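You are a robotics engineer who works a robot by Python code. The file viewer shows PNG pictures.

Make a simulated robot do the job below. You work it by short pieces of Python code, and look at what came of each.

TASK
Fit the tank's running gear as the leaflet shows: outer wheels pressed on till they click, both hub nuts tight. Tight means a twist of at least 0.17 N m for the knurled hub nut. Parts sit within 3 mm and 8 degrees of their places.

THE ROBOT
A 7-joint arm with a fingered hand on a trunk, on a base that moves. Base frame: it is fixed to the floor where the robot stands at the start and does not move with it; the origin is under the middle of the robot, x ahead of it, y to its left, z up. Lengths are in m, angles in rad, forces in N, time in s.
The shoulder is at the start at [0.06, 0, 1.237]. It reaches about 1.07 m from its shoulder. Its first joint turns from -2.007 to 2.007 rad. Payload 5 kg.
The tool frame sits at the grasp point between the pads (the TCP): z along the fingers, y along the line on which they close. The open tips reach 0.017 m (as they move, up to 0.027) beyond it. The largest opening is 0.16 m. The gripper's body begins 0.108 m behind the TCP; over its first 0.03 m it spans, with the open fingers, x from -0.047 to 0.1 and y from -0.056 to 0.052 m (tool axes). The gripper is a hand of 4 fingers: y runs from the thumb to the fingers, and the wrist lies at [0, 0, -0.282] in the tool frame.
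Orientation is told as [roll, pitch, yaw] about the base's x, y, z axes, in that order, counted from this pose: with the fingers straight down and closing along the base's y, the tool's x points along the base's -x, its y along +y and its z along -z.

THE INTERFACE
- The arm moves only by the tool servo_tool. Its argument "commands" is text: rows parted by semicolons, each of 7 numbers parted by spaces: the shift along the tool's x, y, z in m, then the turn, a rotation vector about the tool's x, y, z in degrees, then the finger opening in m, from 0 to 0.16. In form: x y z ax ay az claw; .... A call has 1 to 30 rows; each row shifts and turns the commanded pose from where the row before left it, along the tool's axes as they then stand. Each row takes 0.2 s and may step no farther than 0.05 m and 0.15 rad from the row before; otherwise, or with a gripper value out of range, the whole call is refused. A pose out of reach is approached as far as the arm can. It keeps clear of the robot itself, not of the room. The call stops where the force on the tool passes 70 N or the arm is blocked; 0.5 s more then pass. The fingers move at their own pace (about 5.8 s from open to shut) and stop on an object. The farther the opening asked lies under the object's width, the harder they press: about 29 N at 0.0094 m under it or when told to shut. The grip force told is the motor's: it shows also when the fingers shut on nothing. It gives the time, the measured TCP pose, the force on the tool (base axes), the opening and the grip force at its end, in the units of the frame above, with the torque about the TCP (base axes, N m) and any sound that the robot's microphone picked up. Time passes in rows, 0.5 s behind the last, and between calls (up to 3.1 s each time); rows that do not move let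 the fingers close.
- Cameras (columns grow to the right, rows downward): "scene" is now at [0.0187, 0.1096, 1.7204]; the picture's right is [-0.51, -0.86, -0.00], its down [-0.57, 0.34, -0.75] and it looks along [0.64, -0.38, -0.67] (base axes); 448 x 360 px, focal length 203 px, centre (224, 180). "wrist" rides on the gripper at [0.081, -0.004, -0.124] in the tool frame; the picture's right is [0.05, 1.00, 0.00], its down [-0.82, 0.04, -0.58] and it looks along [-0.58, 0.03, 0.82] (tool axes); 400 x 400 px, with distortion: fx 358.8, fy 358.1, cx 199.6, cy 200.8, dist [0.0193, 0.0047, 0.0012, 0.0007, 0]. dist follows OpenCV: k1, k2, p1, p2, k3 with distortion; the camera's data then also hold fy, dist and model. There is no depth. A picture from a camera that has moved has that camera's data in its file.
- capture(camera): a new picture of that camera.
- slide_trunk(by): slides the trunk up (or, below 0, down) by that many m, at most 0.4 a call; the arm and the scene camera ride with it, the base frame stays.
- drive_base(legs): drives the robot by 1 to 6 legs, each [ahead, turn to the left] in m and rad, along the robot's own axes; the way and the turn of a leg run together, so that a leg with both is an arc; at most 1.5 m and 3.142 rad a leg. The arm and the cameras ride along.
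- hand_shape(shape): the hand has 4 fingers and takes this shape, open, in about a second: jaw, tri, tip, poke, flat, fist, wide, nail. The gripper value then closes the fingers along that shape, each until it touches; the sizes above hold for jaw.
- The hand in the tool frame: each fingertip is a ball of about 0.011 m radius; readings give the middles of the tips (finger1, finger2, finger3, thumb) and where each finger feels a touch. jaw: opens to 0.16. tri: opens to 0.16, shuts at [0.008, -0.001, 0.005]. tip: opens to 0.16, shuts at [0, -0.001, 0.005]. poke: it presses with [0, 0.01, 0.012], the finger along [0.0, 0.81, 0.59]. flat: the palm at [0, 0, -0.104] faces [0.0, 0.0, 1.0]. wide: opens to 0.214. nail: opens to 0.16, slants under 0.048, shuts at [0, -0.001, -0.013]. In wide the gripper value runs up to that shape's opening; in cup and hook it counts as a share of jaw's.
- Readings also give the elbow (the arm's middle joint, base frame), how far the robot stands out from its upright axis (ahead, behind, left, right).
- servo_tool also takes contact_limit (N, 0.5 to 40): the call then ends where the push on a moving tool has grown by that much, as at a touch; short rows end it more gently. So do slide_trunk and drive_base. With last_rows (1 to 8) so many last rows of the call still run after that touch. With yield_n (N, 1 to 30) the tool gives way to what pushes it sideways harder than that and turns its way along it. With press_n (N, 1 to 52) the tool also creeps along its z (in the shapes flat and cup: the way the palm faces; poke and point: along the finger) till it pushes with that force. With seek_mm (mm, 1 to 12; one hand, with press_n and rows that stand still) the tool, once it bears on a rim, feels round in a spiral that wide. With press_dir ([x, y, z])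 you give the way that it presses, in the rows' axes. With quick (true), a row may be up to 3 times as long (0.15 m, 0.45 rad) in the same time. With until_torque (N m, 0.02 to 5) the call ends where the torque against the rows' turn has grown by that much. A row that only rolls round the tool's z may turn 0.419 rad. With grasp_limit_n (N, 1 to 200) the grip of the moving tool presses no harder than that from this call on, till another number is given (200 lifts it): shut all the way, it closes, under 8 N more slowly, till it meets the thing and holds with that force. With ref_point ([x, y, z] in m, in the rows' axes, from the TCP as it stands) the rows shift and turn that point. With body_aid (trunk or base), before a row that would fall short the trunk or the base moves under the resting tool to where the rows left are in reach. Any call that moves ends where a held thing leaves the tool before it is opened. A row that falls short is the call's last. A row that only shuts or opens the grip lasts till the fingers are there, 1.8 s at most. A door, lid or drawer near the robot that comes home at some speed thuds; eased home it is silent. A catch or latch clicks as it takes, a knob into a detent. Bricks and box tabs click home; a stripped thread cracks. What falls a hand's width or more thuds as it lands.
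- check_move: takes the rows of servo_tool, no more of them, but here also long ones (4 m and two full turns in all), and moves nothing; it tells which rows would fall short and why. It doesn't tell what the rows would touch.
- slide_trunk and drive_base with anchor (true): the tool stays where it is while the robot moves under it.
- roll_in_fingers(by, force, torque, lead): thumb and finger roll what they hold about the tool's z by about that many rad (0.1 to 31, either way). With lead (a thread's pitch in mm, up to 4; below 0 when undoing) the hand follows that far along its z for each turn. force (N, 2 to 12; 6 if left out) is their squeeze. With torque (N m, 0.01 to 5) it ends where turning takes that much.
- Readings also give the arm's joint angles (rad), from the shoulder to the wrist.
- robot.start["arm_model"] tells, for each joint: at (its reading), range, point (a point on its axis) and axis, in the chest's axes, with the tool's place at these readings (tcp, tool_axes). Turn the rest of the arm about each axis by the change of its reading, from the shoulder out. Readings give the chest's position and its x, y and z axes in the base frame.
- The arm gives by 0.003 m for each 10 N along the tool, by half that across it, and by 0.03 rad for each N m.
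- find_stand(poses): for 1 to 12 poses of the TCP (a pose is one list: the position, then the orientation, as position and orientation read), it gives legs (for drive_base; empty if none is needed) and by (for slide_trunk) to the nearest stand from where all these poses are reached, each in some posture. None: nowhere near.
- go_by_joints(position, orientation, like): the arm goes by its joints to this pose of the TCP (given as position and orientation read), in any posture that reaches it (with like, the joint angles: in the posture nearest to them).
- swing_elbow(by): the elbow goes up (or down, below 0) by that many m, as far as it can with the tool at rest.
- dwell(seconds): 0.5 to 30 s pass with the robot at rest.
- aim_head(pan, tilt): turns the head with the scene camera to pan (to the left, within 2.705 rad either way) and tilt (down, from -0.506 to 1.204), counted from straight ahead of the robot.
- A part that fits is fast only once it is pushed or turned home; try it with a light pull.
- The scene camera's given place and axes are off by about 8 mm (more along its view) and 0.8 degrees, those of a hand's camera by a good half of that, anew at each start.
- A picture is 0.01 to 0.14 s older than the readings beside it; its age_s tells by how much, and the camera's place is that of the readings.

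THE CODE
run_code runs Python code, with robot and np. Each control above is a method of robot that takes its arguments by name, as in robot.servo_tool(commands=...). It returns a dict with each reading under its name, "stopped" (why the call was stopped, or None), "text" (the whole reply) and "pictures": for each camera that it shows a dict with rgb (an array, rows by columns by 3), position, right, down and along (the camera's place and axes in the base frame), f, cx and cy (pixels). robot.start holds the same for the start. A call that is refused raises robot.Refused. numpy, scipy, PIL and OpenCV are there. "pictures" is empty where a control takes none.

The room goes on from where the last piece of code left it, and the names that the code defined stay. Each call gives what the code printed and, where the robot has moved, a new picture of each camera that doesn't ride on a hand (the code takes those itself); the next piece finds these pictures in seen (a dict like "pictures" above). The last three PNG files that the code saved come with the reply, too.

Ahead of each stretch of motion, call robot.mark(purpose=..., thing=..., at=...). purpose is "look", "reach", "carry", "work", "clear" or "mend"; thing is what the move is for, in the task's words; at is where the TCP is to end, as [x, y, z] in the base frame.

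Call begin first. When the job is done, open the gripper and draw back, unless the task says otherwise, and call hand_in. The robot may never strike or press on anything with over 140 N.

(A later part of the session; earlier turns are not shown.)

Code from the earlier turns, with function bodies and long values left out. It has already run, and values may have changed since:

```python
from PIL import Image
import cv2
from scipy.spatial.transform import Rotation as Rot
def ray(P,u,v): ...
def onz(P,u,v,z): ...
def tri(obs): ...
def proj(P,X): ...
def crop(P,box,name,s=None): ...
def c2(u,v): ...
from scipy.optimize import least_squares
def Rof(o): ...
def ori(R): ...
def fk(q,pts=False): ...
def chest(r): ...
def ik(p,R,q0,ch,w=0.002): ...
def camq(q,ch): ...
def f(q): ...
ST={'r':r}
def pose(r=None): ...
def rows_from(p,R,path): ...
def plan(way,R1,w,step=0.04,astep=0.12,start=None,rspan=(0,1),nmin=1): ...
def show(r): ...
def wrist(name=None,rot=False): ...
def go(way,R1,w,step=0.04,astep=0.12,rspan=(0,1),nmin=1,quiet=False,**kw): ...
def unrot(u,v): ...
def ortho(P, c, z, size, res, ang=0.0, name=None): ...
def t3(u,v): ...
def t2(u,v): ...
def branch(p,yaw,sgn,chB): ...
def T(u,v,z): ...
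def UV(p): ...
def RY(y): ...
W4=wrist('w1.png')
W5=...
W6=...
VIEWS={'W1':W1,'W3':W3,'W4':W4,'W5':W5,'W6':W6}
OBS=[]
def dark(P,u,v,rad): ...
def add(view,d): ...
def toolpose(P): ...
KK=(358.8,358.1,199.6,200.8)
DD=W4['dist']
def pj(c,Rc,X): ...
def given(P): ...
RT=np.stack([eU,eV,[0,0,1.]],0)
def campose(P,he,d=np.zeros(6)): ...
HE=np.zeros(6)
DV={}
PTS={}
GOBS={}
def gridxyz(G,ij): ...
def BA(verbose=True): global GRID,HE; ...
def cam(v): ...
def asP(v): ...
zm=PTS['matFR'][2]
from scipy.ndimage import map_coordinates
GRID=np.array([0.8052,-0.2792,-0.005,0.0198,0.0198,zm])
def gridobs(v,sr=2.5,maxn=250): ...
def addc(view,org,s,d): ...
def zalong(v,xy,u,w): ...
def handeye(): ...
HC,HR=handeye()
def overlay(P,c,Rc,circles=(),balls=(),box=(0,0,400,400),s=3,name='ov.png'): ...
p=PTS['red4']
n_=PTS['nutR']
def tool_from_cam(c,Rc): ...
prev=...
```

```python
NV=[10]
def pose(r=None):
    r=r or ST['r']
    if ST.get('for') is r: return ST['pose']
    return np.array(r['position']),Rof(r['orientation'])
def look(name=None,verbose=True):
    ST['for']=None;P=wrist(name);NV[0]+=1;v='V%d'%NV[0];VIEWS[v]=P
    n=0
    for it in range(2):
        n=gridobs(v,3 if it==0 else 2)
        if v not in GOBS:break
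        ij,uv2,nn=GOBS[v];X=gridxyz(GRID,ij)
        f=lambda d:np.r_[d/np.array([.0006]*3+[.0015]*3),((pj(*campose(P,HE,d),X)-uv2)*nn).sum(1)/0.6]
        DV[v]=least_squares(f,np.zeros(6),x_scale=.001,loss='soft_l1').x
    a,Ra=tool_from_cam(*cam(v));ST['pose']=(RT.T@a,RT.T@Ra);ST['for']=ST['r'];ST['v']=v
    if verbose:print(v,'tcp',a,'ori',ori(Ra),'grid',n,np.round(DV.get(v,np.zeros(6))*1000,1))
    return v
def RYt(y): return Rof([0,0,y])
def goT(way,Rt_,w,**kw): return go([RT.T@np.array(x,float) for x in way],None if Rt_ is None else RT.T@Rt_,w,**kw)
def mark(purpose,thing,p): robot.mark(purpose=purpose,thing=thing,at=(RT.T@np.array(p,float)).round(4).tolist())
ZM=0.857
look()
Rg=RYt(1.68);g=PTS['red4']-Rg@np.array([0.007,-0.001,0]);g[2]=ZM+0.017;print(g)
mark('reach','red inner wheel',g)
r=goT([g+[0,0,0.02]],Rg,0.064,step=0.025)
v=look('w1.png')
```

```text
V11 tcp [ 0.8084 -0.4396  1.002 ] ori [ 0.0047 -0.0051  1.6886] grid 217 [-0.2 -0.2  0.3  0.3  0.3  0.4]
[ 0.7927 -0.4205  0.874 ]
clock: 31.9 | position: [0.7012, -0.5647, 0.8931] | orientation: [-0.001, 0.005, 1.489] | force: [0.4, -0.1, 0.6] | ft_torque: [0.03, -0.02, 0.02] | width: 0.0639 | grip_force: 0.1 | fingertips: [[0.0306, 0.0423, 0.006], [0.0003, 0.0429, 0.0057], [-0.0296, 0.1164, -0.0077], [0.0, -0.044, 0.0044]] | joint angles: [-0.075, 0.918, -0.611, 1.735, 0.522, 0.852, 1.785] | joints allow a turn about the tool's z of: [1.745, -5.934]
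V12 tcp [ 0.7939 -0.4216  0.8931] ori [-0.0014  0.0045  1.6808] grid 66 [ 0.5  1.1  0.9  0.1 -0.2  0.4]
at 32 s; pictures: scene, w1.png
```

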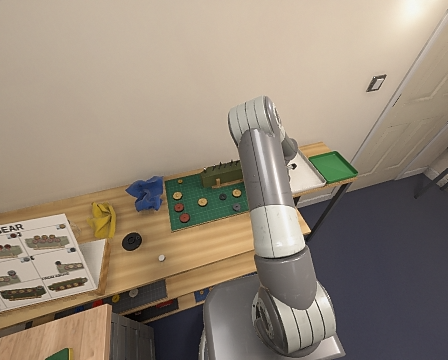

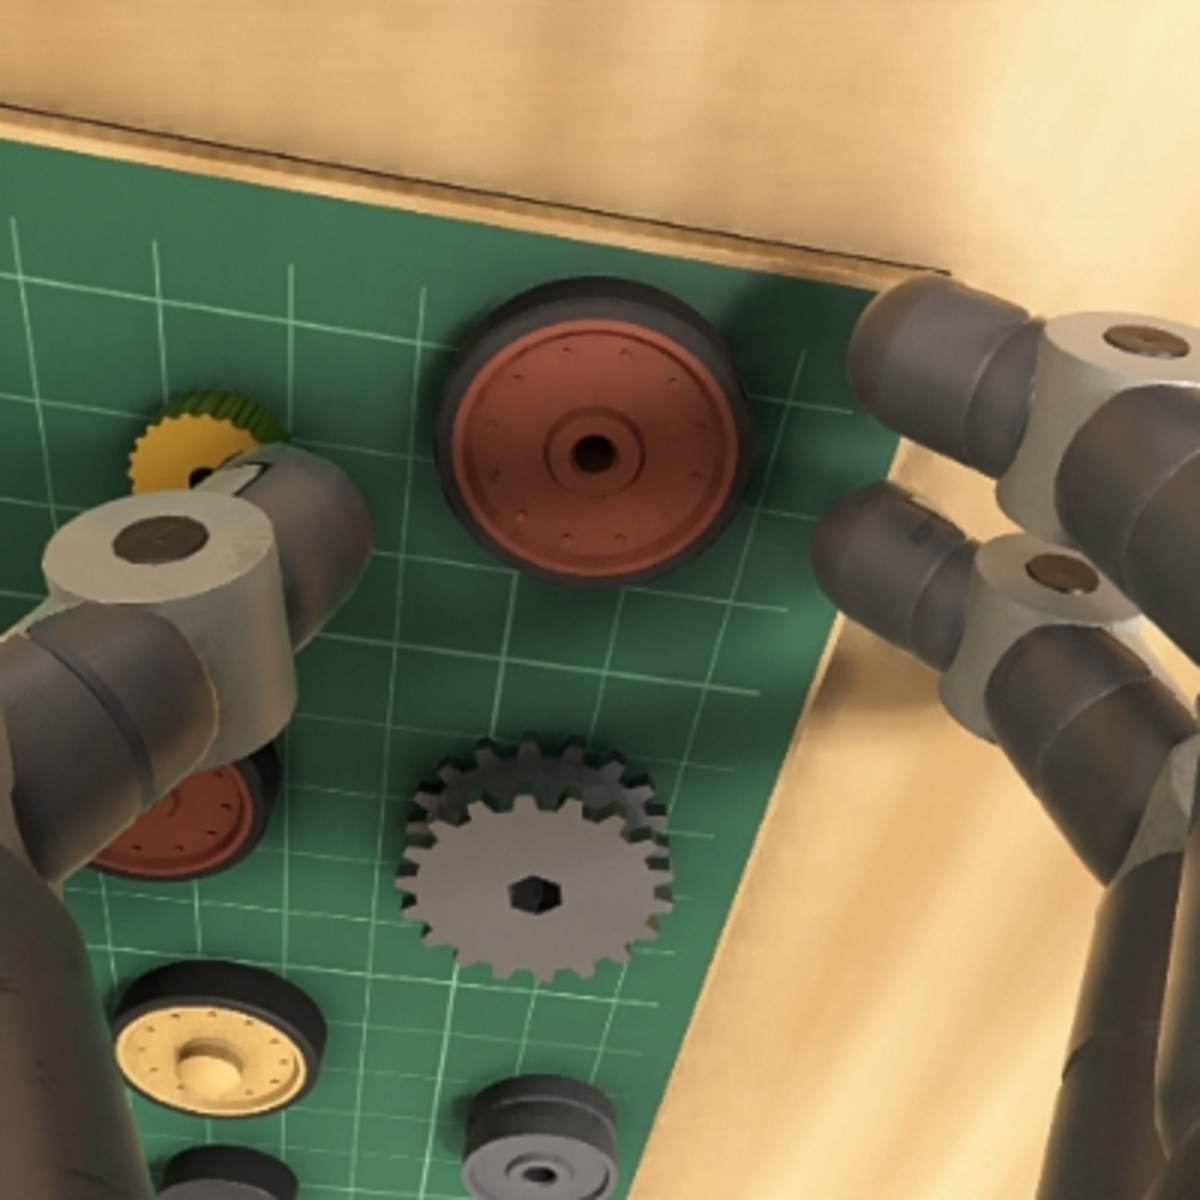

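```python
Rg=RYt(2.23);g=PTS['red4']-Rg@np.array([0.007,-0.001,0]);g[2]=ZM+0.017;print(g)
mark('reach','red inner wheel',g)
r=goT([g+[0,0,0.012]],Rg,0.061,astep=0.14)
v=look('w1.png')
r=goT([g+[0,0,-0.004]],Rg,0.061,step=0.002,contact_limit=3)
v=look('w2.png')
```

```text
[ 0.7894 -0.4224  0.874 ]
clock: 33.3 | position: [0.6968, -0.5656, 0.8876] | orientation: [-0.004, 0.003, 2.045] | force: [0.0, 0.0, 0.8] | ft_torque: [-0.01, 0.0, 0.02] | width: 0.0607 | grip_force: 0.0 | fingertips: [[0.0296, 0.0414, 0.0059], [0.0002, 0.0403, 0.0074], [-0.0302, 0.1205, -0.0117], [-0.0004, -0.0428, 0.0032]] | joint angles: [0.037, 0.88, -0.468, 1.742, 0.401, 0.773, 1.339] | joints allow a turn about the tool's z of: [2.443, -5.411]
V13 tcp [ 0.7901 -0.4234  0.8873] ori [-0.0028  0.0019  2.234 ] grid 21 [ 0.6  0.5 -0.7 -0.5 -0.8 -0.2]
clock: 35.1 | position: [0.6968, -0.5653, 0.8783] | orientation: [-0.003, 0.001, 2.042] | force: [0.2, 0.0, 0.8] | ft_torque: [0.0, 0.03, 0.0] | width: 0.0607 | grip_force: 0.1 | fingertips: [[0.0296, 0.0414, 0.0059], [0.0002, 0.0403, 0.0074], [-0.0302, 0.1205, -0.0117], [-0.0004, -0.0428, 0.0032]] | touch: [-, [-0.0011, 0.0404, 0.0188], -, -] | joint angles: [0.038, 0.892, -0.463, 1.74, 0.414, 0.761, 1.34] | joints allow a turn about the tool's z of: [2.269, -5.411] | stopped in row 7: the force on the tool changed by as much as was asked; the commanded pose now lies on the row's line, as far along as the tool got
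V14 tcp [ 0.7895 -0.423   0.88  ] ori [-0.0031 -0.0003  2.2302] grid 13 [ 0.3  0.5  1.2  1.4 -0.1 -0.4]
at 35 s; pictures: scene, w1.png, w2.png
```

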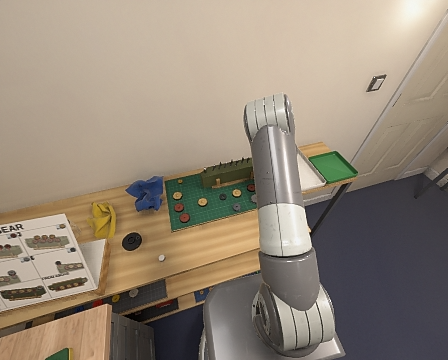

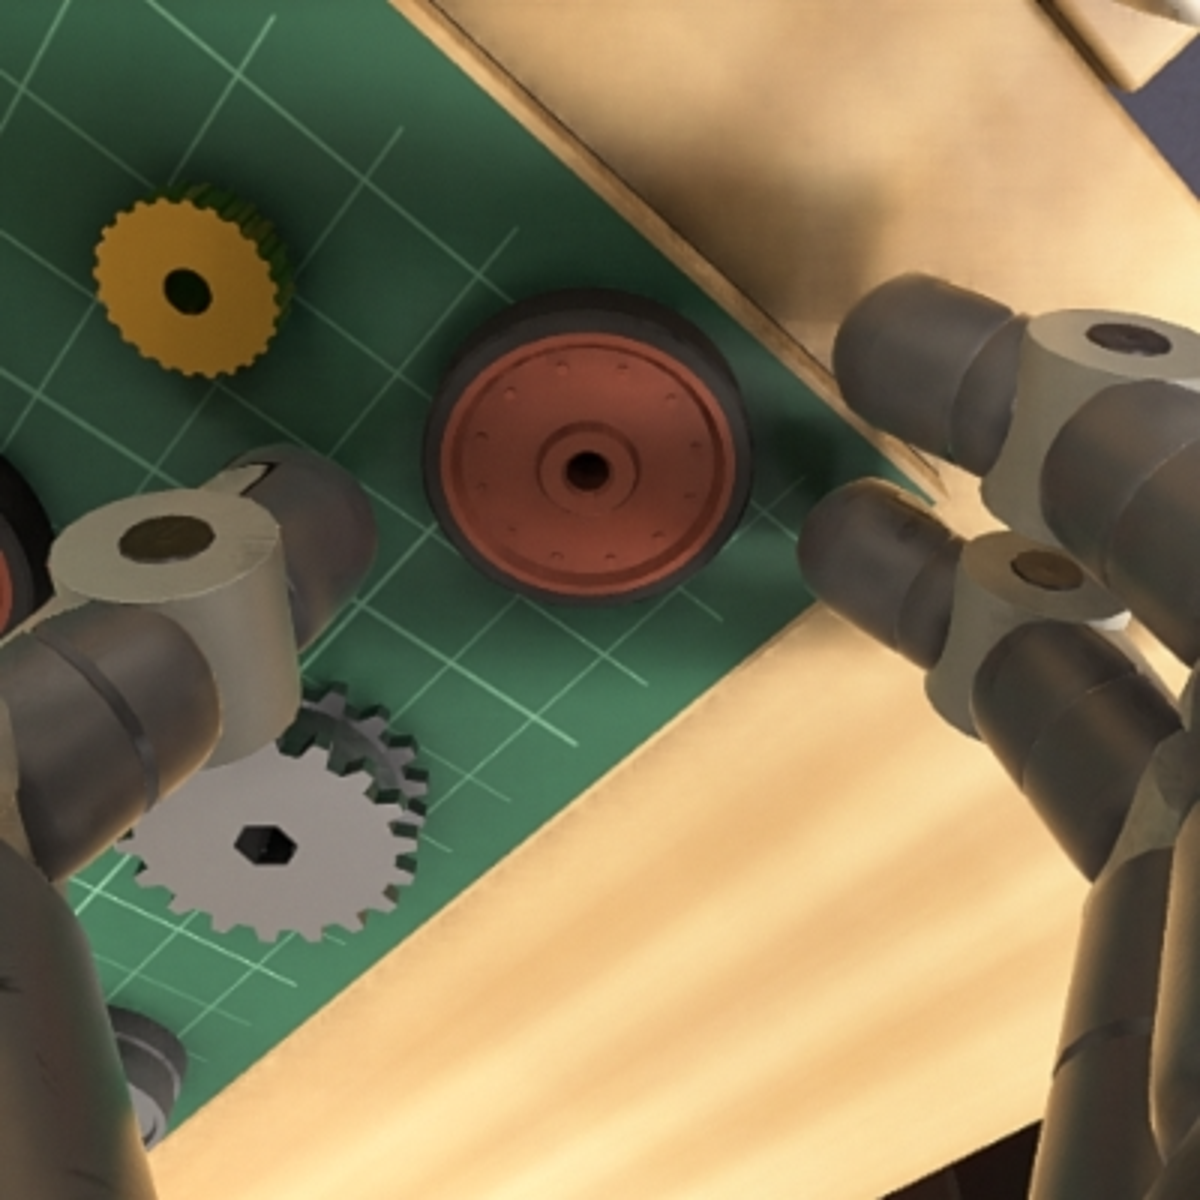

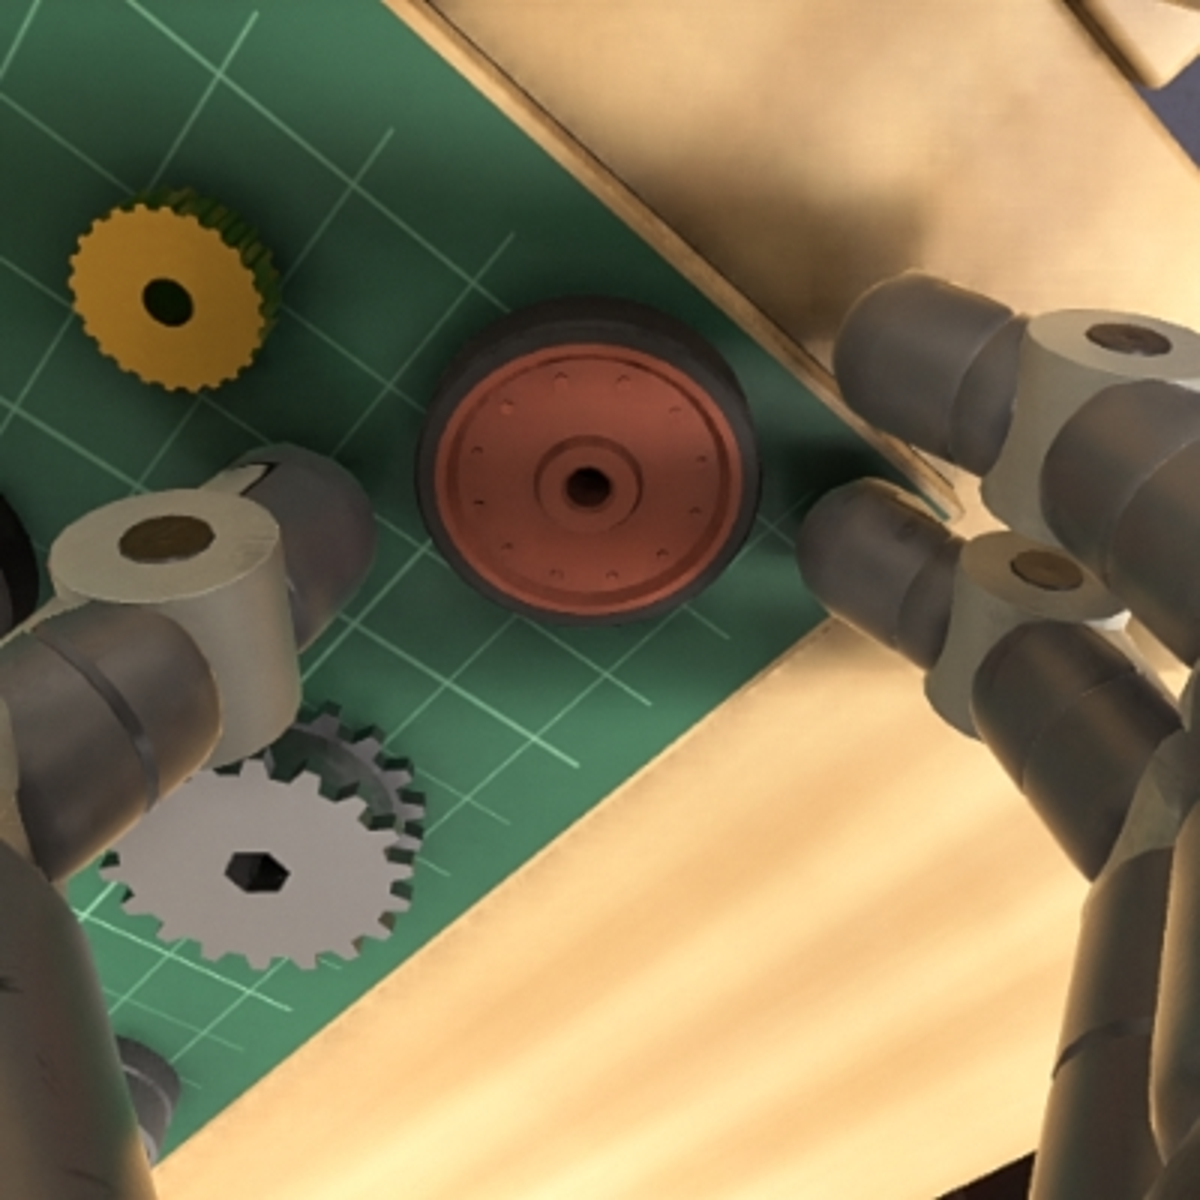

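```python
r=robot.servo_tool(commands='0 0 0 0 0 0 0;0 0 0 0 0 0 0;0 0 0 0 0 0 0',grasp_limit_n=10,press_n=3);show(r)
v=look('w2.png')
```

```text
clock: 37.8 | position: [0.6976, -0.5646, 0.8778] | orientation: [-0.005, 0.001, 2.041] | force: [0.2, 0.6, 2.7] | mean force: [-0.01, 0.55, 2.8] | ft_torque: [-0.01, -0.05, -0.02] | width: 0.0399 | grip_force: 10.3 | fingertips: [[0.0302, 0.0229, 0.0054], [0.0002, 0.0322, 0.006], [-0.0301, 0.0989, 0.0026], [0.0001, -0.0341, 0.0038]] | touch: [[0.0261, 0.0159, 0.007], [0.0022, 0.0245, 0.0096], -, [-0.0006, -0.0235, 0.0081]] | joint angles: [0.04, 0.894, -0.459, 1.738, 0.415, 0.759, 1.34] | joints allow a turn about the tool's z of: [2.269, -5.411]
V15 tcp [ 0.7905 -0.4219  0.8791] ori [-0.0037  0.0008  2.2316] grid 18 [-0.1  0.2  0.6  0.1  0.2 -0.5]
at 38 s; pictures: scene, w2.png
```

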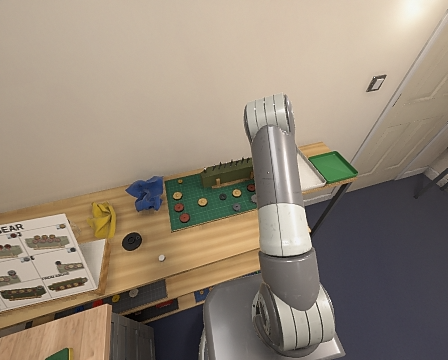

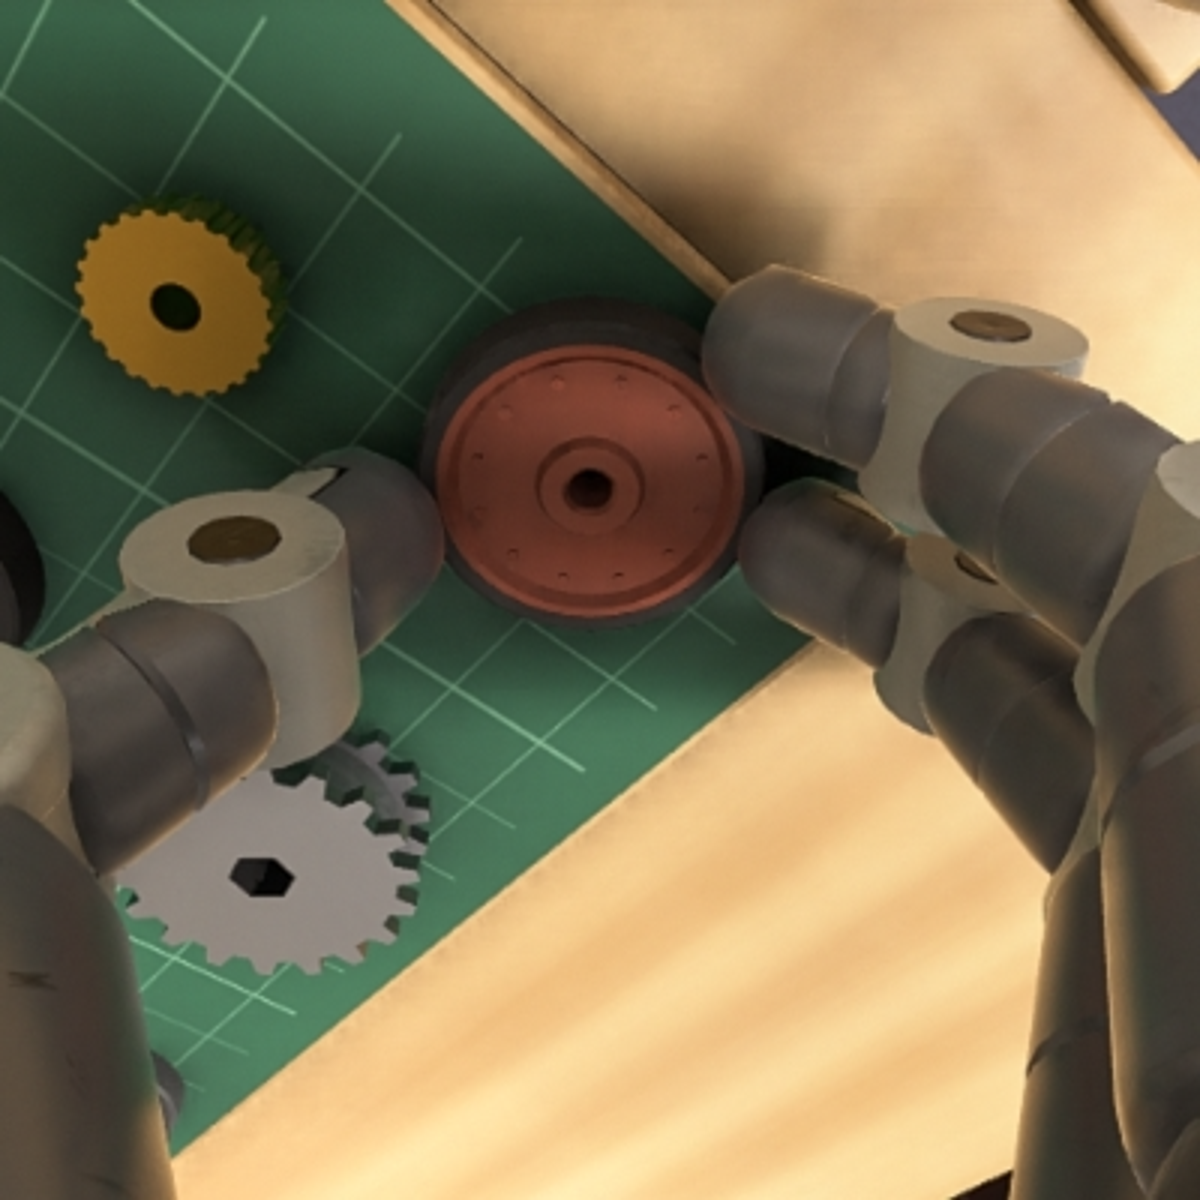

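```python
vG=v
mark('carry','red inner wheel',PTS['a7']+[0,0.007,0.01])
r=robot.servo_tool(commands='0 0 -0.003 0 0 0 0;0 0 -0.006 0 0 0 0;0 0 -0.008 0 0 0 0');show(r)
v=look('w2.png')
def edgepts(P,c,Rc,X,N,rad,feat,sign,sr=4,n=72):
    th=np.linspace(0,2*np.pi,n,endpoint=False);a=np.cross([0,1,0],N);a/=np.linalg.norm(a);b=np.cross(N,a)
    D=np.outer(np.cos(th),a)+np.outer(np.sin(th),b);q=pj(c,Rc,X+rad*D)
    t=np.roll(q,-1,0)-np.roll(q,1,0);nn=np.stack([t[:,1],-t[:,0]],1);nn/=np.linalg.norm(nn,axis=1)[:,None]
    nn*=np.sign(((q-q.mean(0))*nn).sum(1))[:,None]
    ss=np.arange(-sr-1,sr+1.01,0.25);Q=q[:,None]+ss[None,:,None]*nn[:,None]
    pr=map_coordinates(feat,[Q[...,1],Q[...,0]],order=1);d=sign*(pr[:,8:]-pr[:,:-8]);m=d.argmax(1);st=d.max(1)
    w=np.clip(d-0.7*st[:,None],0,None)*(np.abs(np.arange(d.shape[1])[None]-m[:,None])<6)+1e-9;s0=(w*ss[4:-4]).sum(1)/w.sum(1)
    ok=(st>0.45*np.percentile(st,70))&(m>0)&(m<d.shape[1]-1)
    return (q+s0[:,None]*nn)[ok]
def und(uv): return np.c_[cv2.undistortPoints(np.array(uv,float).reshape(-1,1,2),np.array([[KK[0],0,KK[2]],[0,KK[1],KK[3]],[0,0,1]]),DD)[:,0],np.ones(len(uv))]
def feats(P,kind):
    im=P['rgb'].astype(float)
    return {'r':im[...,0],'rb':im[...,0]-0.7*im[...,2],'g':im.mean(2),'green':im[...,1]-0.5*(im[...,0]+im[...,2])}[kind]
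def fitdisc(P,c,Rc,X0,circs,fixz=False,tilt=0.03,zs=0.003,srs=(6,3,2),freerad=False,N0=(0,0)):
    # circs: (radius, dz along +z of the frame, feature, sign of outward step)
    X0=np.array(X0,float);x=np.r_[X0,N0,[k[0] for k in circs]]
    for sr in srs:
        N=np.array([x[3],x[4],1]);N/=np.linalg.norm(N)
        E=[und(edgepts(P,c,Rc,x[:3]+dz*N,N,x[5+i],feats(P,ft),sg,min(sr,x[5+i]*1500)))@Rc.T for i,(rad,dz,ft,sg) in enumerate(circs)]
        def f(x):
            N=np.array([x[3],x[4],1]);N/=np.linalg.norm(N);out=[[(x[2]-X0[2])/(1e-6 if fixz else zs),x[3]/tilt,x[4]/tilt]]
            for i,((rad,dz,_,_),D) in enumerate(zip(circs,E)):
                C=x[:3]+dz*N;Q=c+D*(((C-c)@N)/(D@N))[:,None];out.append((np.linalg.norm(Q-C,axis=1)-x[5+i])/0.0002);out.append([(x[5+i]-rad)/(0.002 if freerad or i>0 else 1e-6)])
            return np.concatenate(out)
        s=least_squares(f,x,loss='cauchy',x_scale=np.r_[[.001]*3,.02,.02,[.001]*len(circs)]);x=s.x
    return x,[len(e) for e in E],np.median(np.abs(s.fun))*0.2
RED=[(0.0222,0,'rb',-1),(0.0032,0,'r',1)]
for vv in ('W6','V12','V13','V14','V15'):
    print(vv,fitdisc(VIEWS[vv],*cam(vv),PTS['red4'],RED,fixz=True,freerad=True))
for vv in (vG,v): print(fitdisc(VIEWS[vv],HC,HR,[0.007,-0.001,0.012],RED))
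```

```text
clock: 38.9 | position: [0.6976, -0.5638, 0.8952] | orientation: [-0.005, 0.001, 2.042] | force: [0.8, -0.9, -0.5] | ft_torque: [0.03, 0.02, 0.01] | width: 0.039 | grip_force: 10.0 | fingertips: [[0.0302, 0.0229, 0.0054], [0.0002, 0.0322, 0.006], [-0.0298, 0.095, 0.0038], [0.0001, -0.0341, 0.0038]] | touch: [[0.0259, 0.0155, 0.0078], [0.0019, 0.0235, 0.0076], -, [0.0012, -0.0242, 0.0084]] | joint angles: [0.026, 0.862, -0.478, 1.747, 0.393, 0.789, 1.344] | joints allow a turn about the tool's z of: [2.443, -5.411]
V16 tcp [ 0.7906 -0.4225  0.8961] ori [-0.0043  0.0012  2.2314] grid 11 [-0.3  0.4  1.   1.3  0.5 -0. ]
W6 (array([ 0.7946, -0.427 ,  0.8666, -0.0019, -0.0175,  0.0221,  0.0032]), [72, 72], np.float64(0.07096549615106043))
V12 (array([ 0.7947, -0.4272,  0.8666,  0.0057, -0.0283,  0.022 ,  0.0033]), [72, 72], np.float64(0.10152872739746217))
V13 (array([ 0.7946, -0.4272,  0.8666,  0.022 , -0.0238,  0.022 ,  0.0033]), [72, 72], np.float64(0.08280679197922997))
V14 (array([ 0.7946, -0.4279,  0.8666,  0.018 , -0.0198,  0.022 ,  0.0032]), [72, 72], np.float64(0.09435811560420601))
V15 (array([ 0.7955, -0.4269,  0.8666,  0.0115, -0.0041,  0.022 ,  0.0034]), [68, 72], np.float64(0.10926395377993879))
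(array([ 0.0062, -0.0008,  0.0138, -0.0092,  0.0103,  0.0222,  0.0035]), [67, 72], np.float64(0.08927065711285093))
(array([ 0.0062, -0.0009,  0.0144,  0.0106,  0.0052,  0.0222,  0.0036]), [67, 72], np.float64(0.08844364049939257))
at 39 s; pictures: scene, w2.png
```

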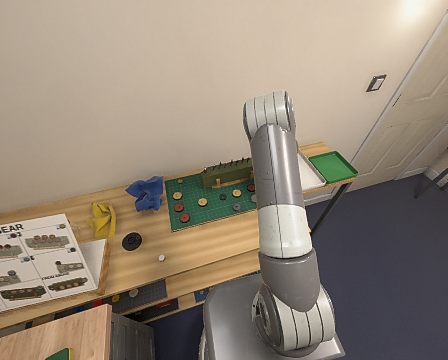

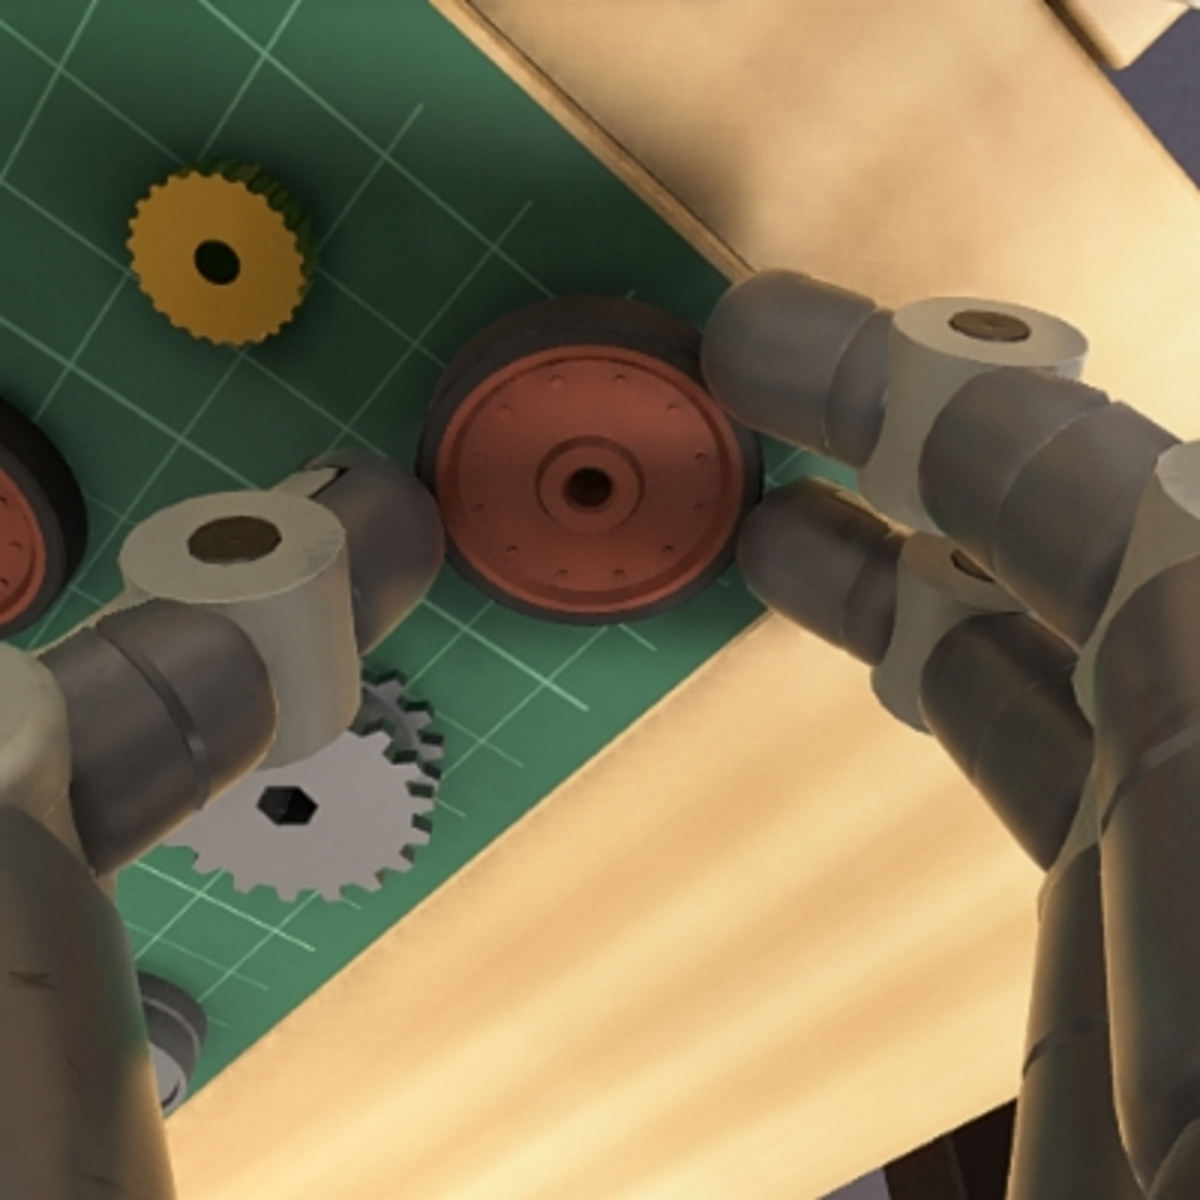

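```python
RED=[(0.0220,0,'rb',-1),(0.0034,0,'r',1)]
def inhand(v,circs,X0=(0.007,-0.001,0.0125),**kw):
    x,n,e=fitdisc(VIEWS[v],HC,HR,X0,circs,**kw);print('in hand',x,n,round(e,3));return x
h=inhand(v,RED)[:3]
Rp=RYt(1.75)
def over(A,h,Rp,zb,th=0.010):
    p=np.array([A[0],A[1],zb+th])-Rp@h;return p
tg=over(PTS['a7'],h,Rp,0.983);print(tg)
r=goT([(0.82,-0.408,0.98),(0.92,-0.368,1.028),tg],Rp,0.0,step=0.03)
v=look('w2.png');h=inhand(v,RED)[:3]
AX=['spTip','a1','a2','a3','a4','a5','a6','a7','idTip']
overlay(VIEWS[v],*cam(v),circles=[(PTS[k],0.003) for k in AX],name='w2.png')
```

```text
in hand [ 0.0068 -0.0009  0.0132  0.0103  0.0052  0.022   0.0035] [67, 72] 0.087
[ 0.9911 -0.3582  1.0062]
clock: 41.8 | position: [0.9049, -0.5386, 1.0027] | orientation: [0.013, -0.003, 1.558] | force: [-0.7, -1.1, 0.0] | ft_torque: [-0.01, -0.03, -0.02] | width: 0.039 | grip_force: 10.4 | fingertips: [[0.0302, 0.0229, 0.0054], [0.0002, 0.0322, 0.006], [-0.0298, 0.095, 0.0038], [0.0001, -0.0341, 0.0038]] | touch: [[0.0257, 0.0161, 0.0075], [0.0022, 0.0243, 0.0083], -, [0.0009, -0.0241, 0.0084]] | joint angles: [-0.12, 1.107, -0.674, 0.972, 0.197, 1.482, 1.988] | joints allow a turn about the tool's z of: [1.396, -5.411]
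V17 tcp [ 0.9897 -0.3566  1.0034] ori [ 0.0111 -0.0016  1.7458] grid 154 [-0.3  0.3  0.1 -0.1  0.5 -1. ]
in hand [ 0.0071 -0.0009  0.0132 -0.011   0.0096  0.022   0.0033] [65, 72] 0.084
at 42 s; pictures: scene, w2.png
```

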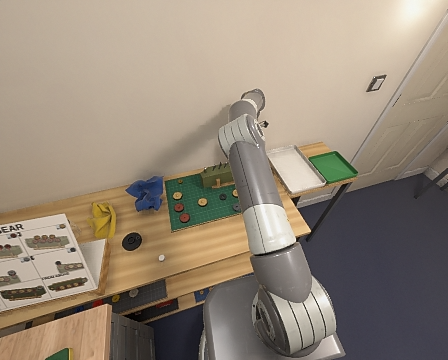

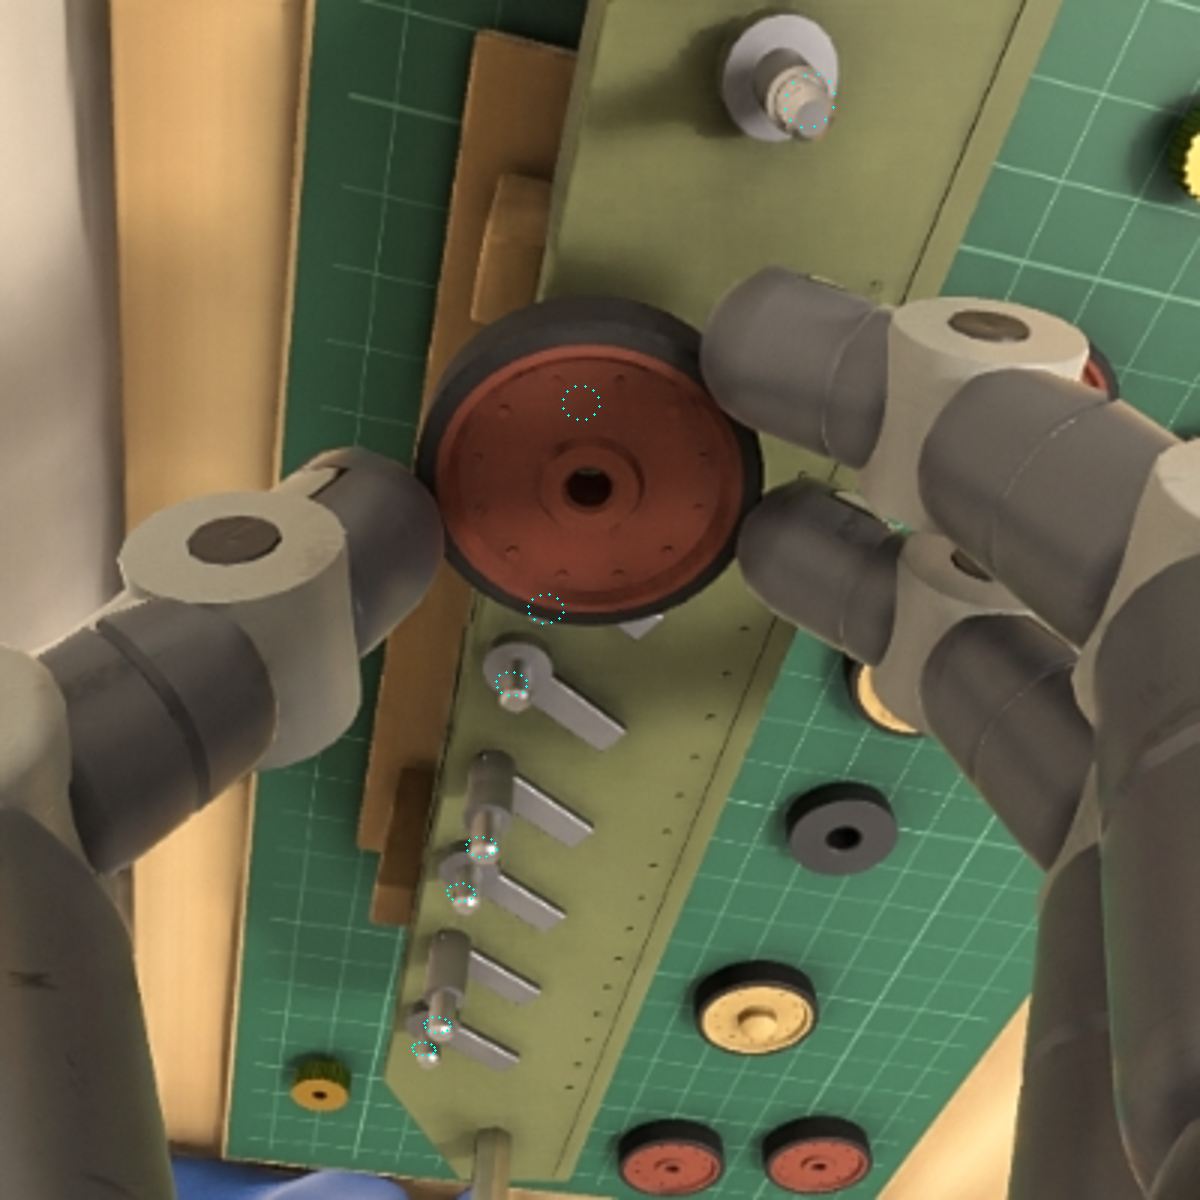

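```python
crop(VIEWS['V17'],(125,205,215,365),'c1.png',9);crop(VIEWS['V17'],(230,0,290,55),'c2.png',12)
```

```text
at 42 s; pictures: c1.png, c2.png
```

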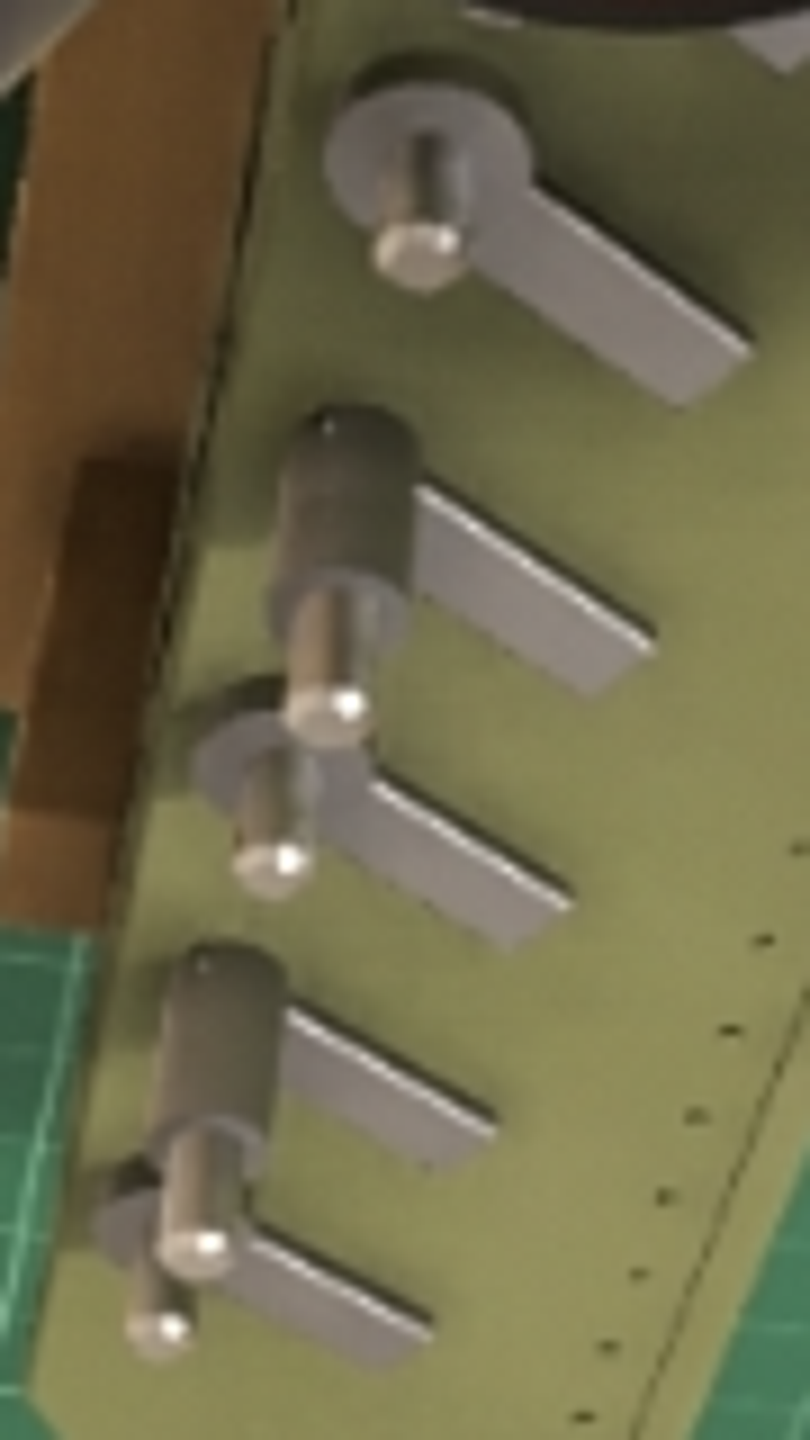

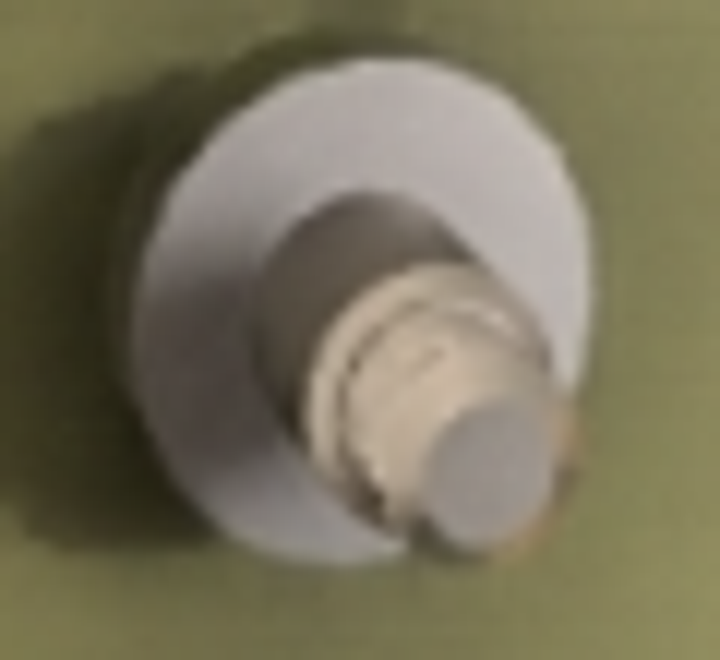

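```python
addc('V17',(125,205),9,{'a5':(419,260),'a4':(328,720),'a3':(272,871),'a2':(198,1255),'a1':(159,1337),'c5':(429,158),'c3':(283,770),'c4':(340,618),'c2':(208,1153),
  'p5':(755,351),'q5':(683,410),'p4':(657,648),'q4':(594,700),'p3':(574,906),'q3':(514,953),'p2':(499,1132),'q2':(444,1175),'p1':(434,1334),'q1':(383,1374)})
addc('V17',(230,0),12,{'idTip':(487,473),'idCol':(363,312)})
addc('W4',(215,40),8,{'c3':(218,1337),'c2':(332,1175),'p1':(221,660),'q1':(289,603),'p2':(121,937),'q2':(184,884),'p3':(29,1184),'q3':(85,1139)})
addc('W4',(155,190),8,{'c5':(531,533),'c4':(617,420),'p4':(429,203),'q4':(481,161),'p5':(357,404),'q5':(403,367)})
add('V17',{'nutL':(319,1095,3.5),'black':(843,838),'red1':(673,1168,3),'red2':(819,1166,3)})
OBS[:]=[o for o in OBS if not(o[0]=='W1' and o[1] in('a1','a2','a3','a4','a5','idTip'))]
for k in ('V11','V13','V14','V15','V16'): VIEWS.pop(k)
add('V12',{'red4':(594,453,11),'sprk':(535,895,12),'idler':(539,1174,7)})
BA();HC,HR=handeye();print(HC)
```

```text
HE [ 1.  -0.2 -1.   5.2  0.5  0.9] +- [0.6 2.6 3.6 0.9 1.8 2.2] GRID [ 805.31 -278.7    -7.12   19.72   19.82  855.99]
W1 [ 0.4  0.7 -0.4 -0.8  0.5 -1.4] pt max 0.92 grid sd 0.13
W3 [-0.1  0.2  0.1  0.8 -0.1  0.2] pt max 0.14 grid sd 0.16
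W4 [ 0.1 -0.4  0.3 -0.  -0.4  1. ] pt max 0.94 grid sd 0.16
W5 [ 0.1  0.4 -0.6 -0.3 -0.7 -1. ] pt max 0.57 grid sd 0.18
W6 [-0.4 -0.8  0.   0.6 -0.5  0.3] pt max 0.26 grid sd 0.17
V12 [ 0.3  0.6  0.6 -0.4 -0.2  0.5] pt max 0.26 grid sd 0.24
V17 [ 0.1 -0.1 -0.2 -0.1  0.2 -0.8] pt max 0.38 grid sd 0.15
red4 [ 0.7947 -0.4278  0.8657]
sprk [ 0.7916 -0.3342  0.8738]
idler [ 0.7765 -0.2256  0.8712]
nutR [ 0.853  -0.4145  0.869 ]
red3 [ 0.87   -0.3417  0.8664]
black [ 0.8597 -0.1799  0.865 ]
red2 [0.7951 0.0282 0.8665]
red1 [0.861  0.0444 0.8666]
nutL [1.0247 0.0125 0.8689]
matFR [ 0.7447 -0.4567  0.8549]
matBL [1.0636 0.0961 0.856 ]
hullFR [ 0.9394 -0.4409  0.9514]
hullFL [ 0.9393 -0.0994  0.9522]
spTip [ 0.9674 -0.121   0.9869]
a1 [ 0.9933 -0.1781  0.9657]
a2 [ 0.9929 -0.2088  0.9776]
a3 [ 0.9932 -0.2397  0.9655]
a4 [ 0.993  -0.2707  0.9776]
a5 [ 0.9931 -0.3016  0.9658]
a6 [ 0.9923 -0.3326  0.9775]
a7 [ 0.9934 -0.3649  0.9642]
idTip [ 0.9769 -0.4172  0.9861]
idCol [ 0.9769 -0.4175  0.9605]
c5 [ 0.9931 -0.3019  0.9555]
c3 [ 0.993  -0.2395  0.9555]
c4 [ 0.9929 -0.2709  0.9686]
c2 [ 0.993  -0.2087  0.9685]
p5 [ 0.9672 -0.2886  0.9542]
q5 [ 0.9709 -0.2818  0.9539]
p4 [ 0.9671 -0.2575  0.954 ]
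q4 [ 0.9708 -0.2505  0.9537]
p3 [ 0.9671 -0.2267  0.9541]
q3 [ 0.9709 -0.2197  0.954 ]
p2 [ 0.9672 -0.1957  0.9539]
q2 [ 0.9711 -0.1884  0.9538]
p1 [ 0.9671 -0.1647  0.9539]
q1 [ 0.971  -0.1576  0.9541]
[ 0.0821 -0.0031 -0.1231]
at 42 s; pictures: none, as the robot has not moved
```

```python
AXL={k:np.array([0.9930,-0.1777-0.031*(k-1),0.9657 if k%2 else 0.9776]) for k in range(1,8)}
ST['pose']=tuple(RT.T@x for x in tool_from_cam(*cam('V17')))
h=inhand('V17',RED)[:3]
def where(v,h,th=0.010):
    a,Ra=tool_from_cam(*cam(v));return a+Ra@(np.array(h[:3])+[0,0,th])
A=AXL[7]
r=goT([over(A,h,Rp,A[2]+0.0035)],Rp,0.0,step=0.005,contact_limit=4)
v=look('w2.png');h=inhand(v,RED)[:3];print('offset',(where(v,h)-A)*1000)
```

```text
in hand [ 0.0071 -0.0009  0.0134 -0.0104  0.0103  0.022   0.0033] [65, 72] 0.084
clock: 42.7 | position: [0.9074, -0.538, 0.9923] | orientation: [-0.006, 0.005, 1.556] | force: [-0.1, 0.5, -0.5] | ft_torque: [0.02, 0.01, -0.01] | width: 0.039 | grip_force: 10.2 | fingertips: [[0.0302, 0.0229, 0.0054], [0.0002, 0.0322, 0.006], [-0.0298, 0.095, 0.0038], [0.0001, -0.0341, 0.0038]] | touch: [[0.0266, 0.0161, 0.0083], [0.0013, 0.0245, 0.0075], -, [0.0013, -0.0234, 0.0077]] | joint angles: [-0.127, 1.107, -0.668, 1.002, 0.225, 1.428, 1.995] | joints allow a turn about the tool's z of: [1.396, -5.585]
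V18 tcp [ 0.9913 -0.3571  0.9933] ori [-0.0061  0.005   1.7473] grid 143 [-1.1 -0.6  0.7 -0.6  0.6  0.3]
in hand [ 0.007  -0.0009  0.0134 -0.0078  0.0084  0.022   0.0033] [65, 72] 0.092
offset [ 0.5986 -0.2906  4.2759]
at 43 s; pictures: scene, w2.png
```

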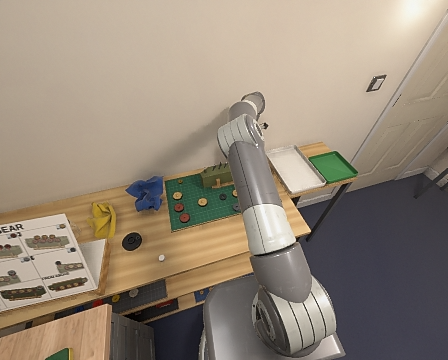

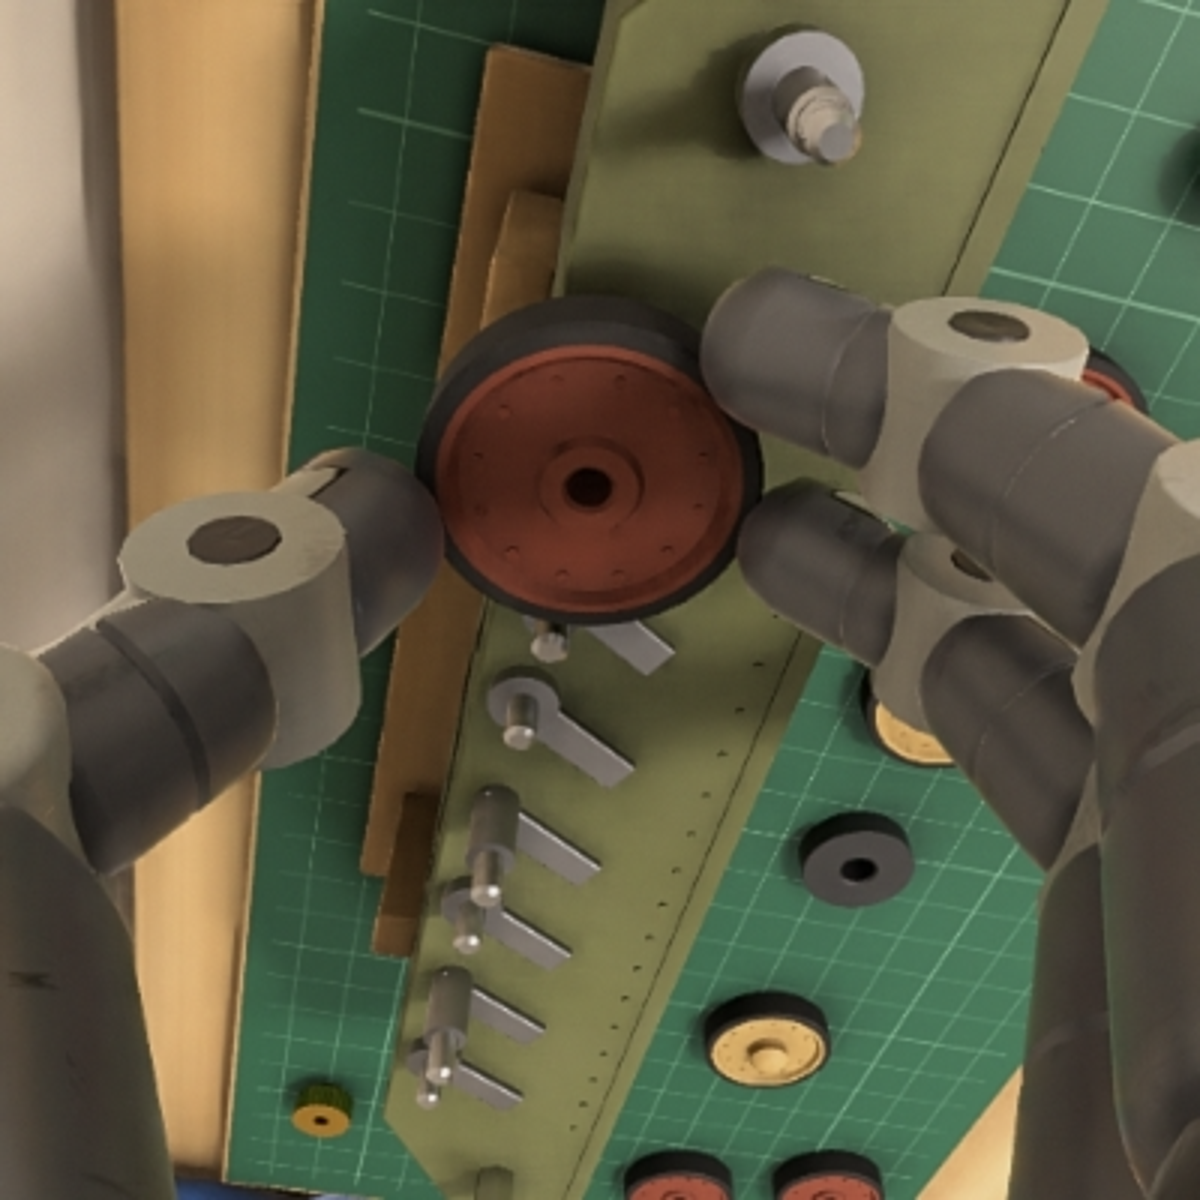

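```python
def rel(steps,w,**kw):
    R=RT@pose()[1];rows=[' '.join(['%.5f'%x for x in R.T@np.array(s,float)]+['0 0 0 %.4f'%w]) for s in steps]
    r=robot.servo_tool(commands=';'.join(rows),**kw);show(r);return r
def show(r):
    ST['r']=r
    skip=('elbow','trunk travel','robot x','stands out','chest','head pan','shape','joints allow','orientation','position')
    print('tcp',UV(r['position']),' | '.join(l for l in r['text'].split('\n') if not l.startswith(skip)))
o=where(v,h)-A
r=rel([(-o[0],-o[1],-0.002)]+[(0,0,-0.0015)]*9,0.0,contact_limit=4)
v=look('w2.png');h=inhand(v,RED)[:3];print('offset',(where(v,h)-A)*1000)
```

```text
tcp [ 0.9919 -0.357   0.9875] clock: 44.4 | force: [0.6, 0.4, -0.7] | ft_torque: [0.0, -0.01, 0.0] | width: 0.0386 | grip_force: 9.9 | fingertips: [[0.0302, 0.0229, 0.0054], [0.0002, 0.0322, 0.006], [-0.0298, 0.095, 0.0038], [0.0001, -0.0341, 0.0038]] | touch: [[0.0266, 0.016, 0.008], [0.0025, 0.0245, 0.0083], -, [0.0012, -0.0242, 0.0089]] | joint angles: [-0.127, 1.112, -0.667, 1.011, 0.234, 1.412, 1.998] | stopped in row 6: the force on the tool changed by as much as was asked; the commanded pose now lies on the row's line, as far along as the tool got
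V19 tcp [ 0.9908 -0.3567  0.987 ] ori [-0.0059  0.005   1.7471] grid 137 [-0.6  0.6  1.   0.9 -1.2  1. ]
in hand [ 0.0069 -0.0009  0.0137 -0.0333  0.0135  0.022   0.0033] [64, 71] 0.084
offset [ 0.0403  0.2437 -2.3737]
at 44 s; pictures: scene, w2.png
```

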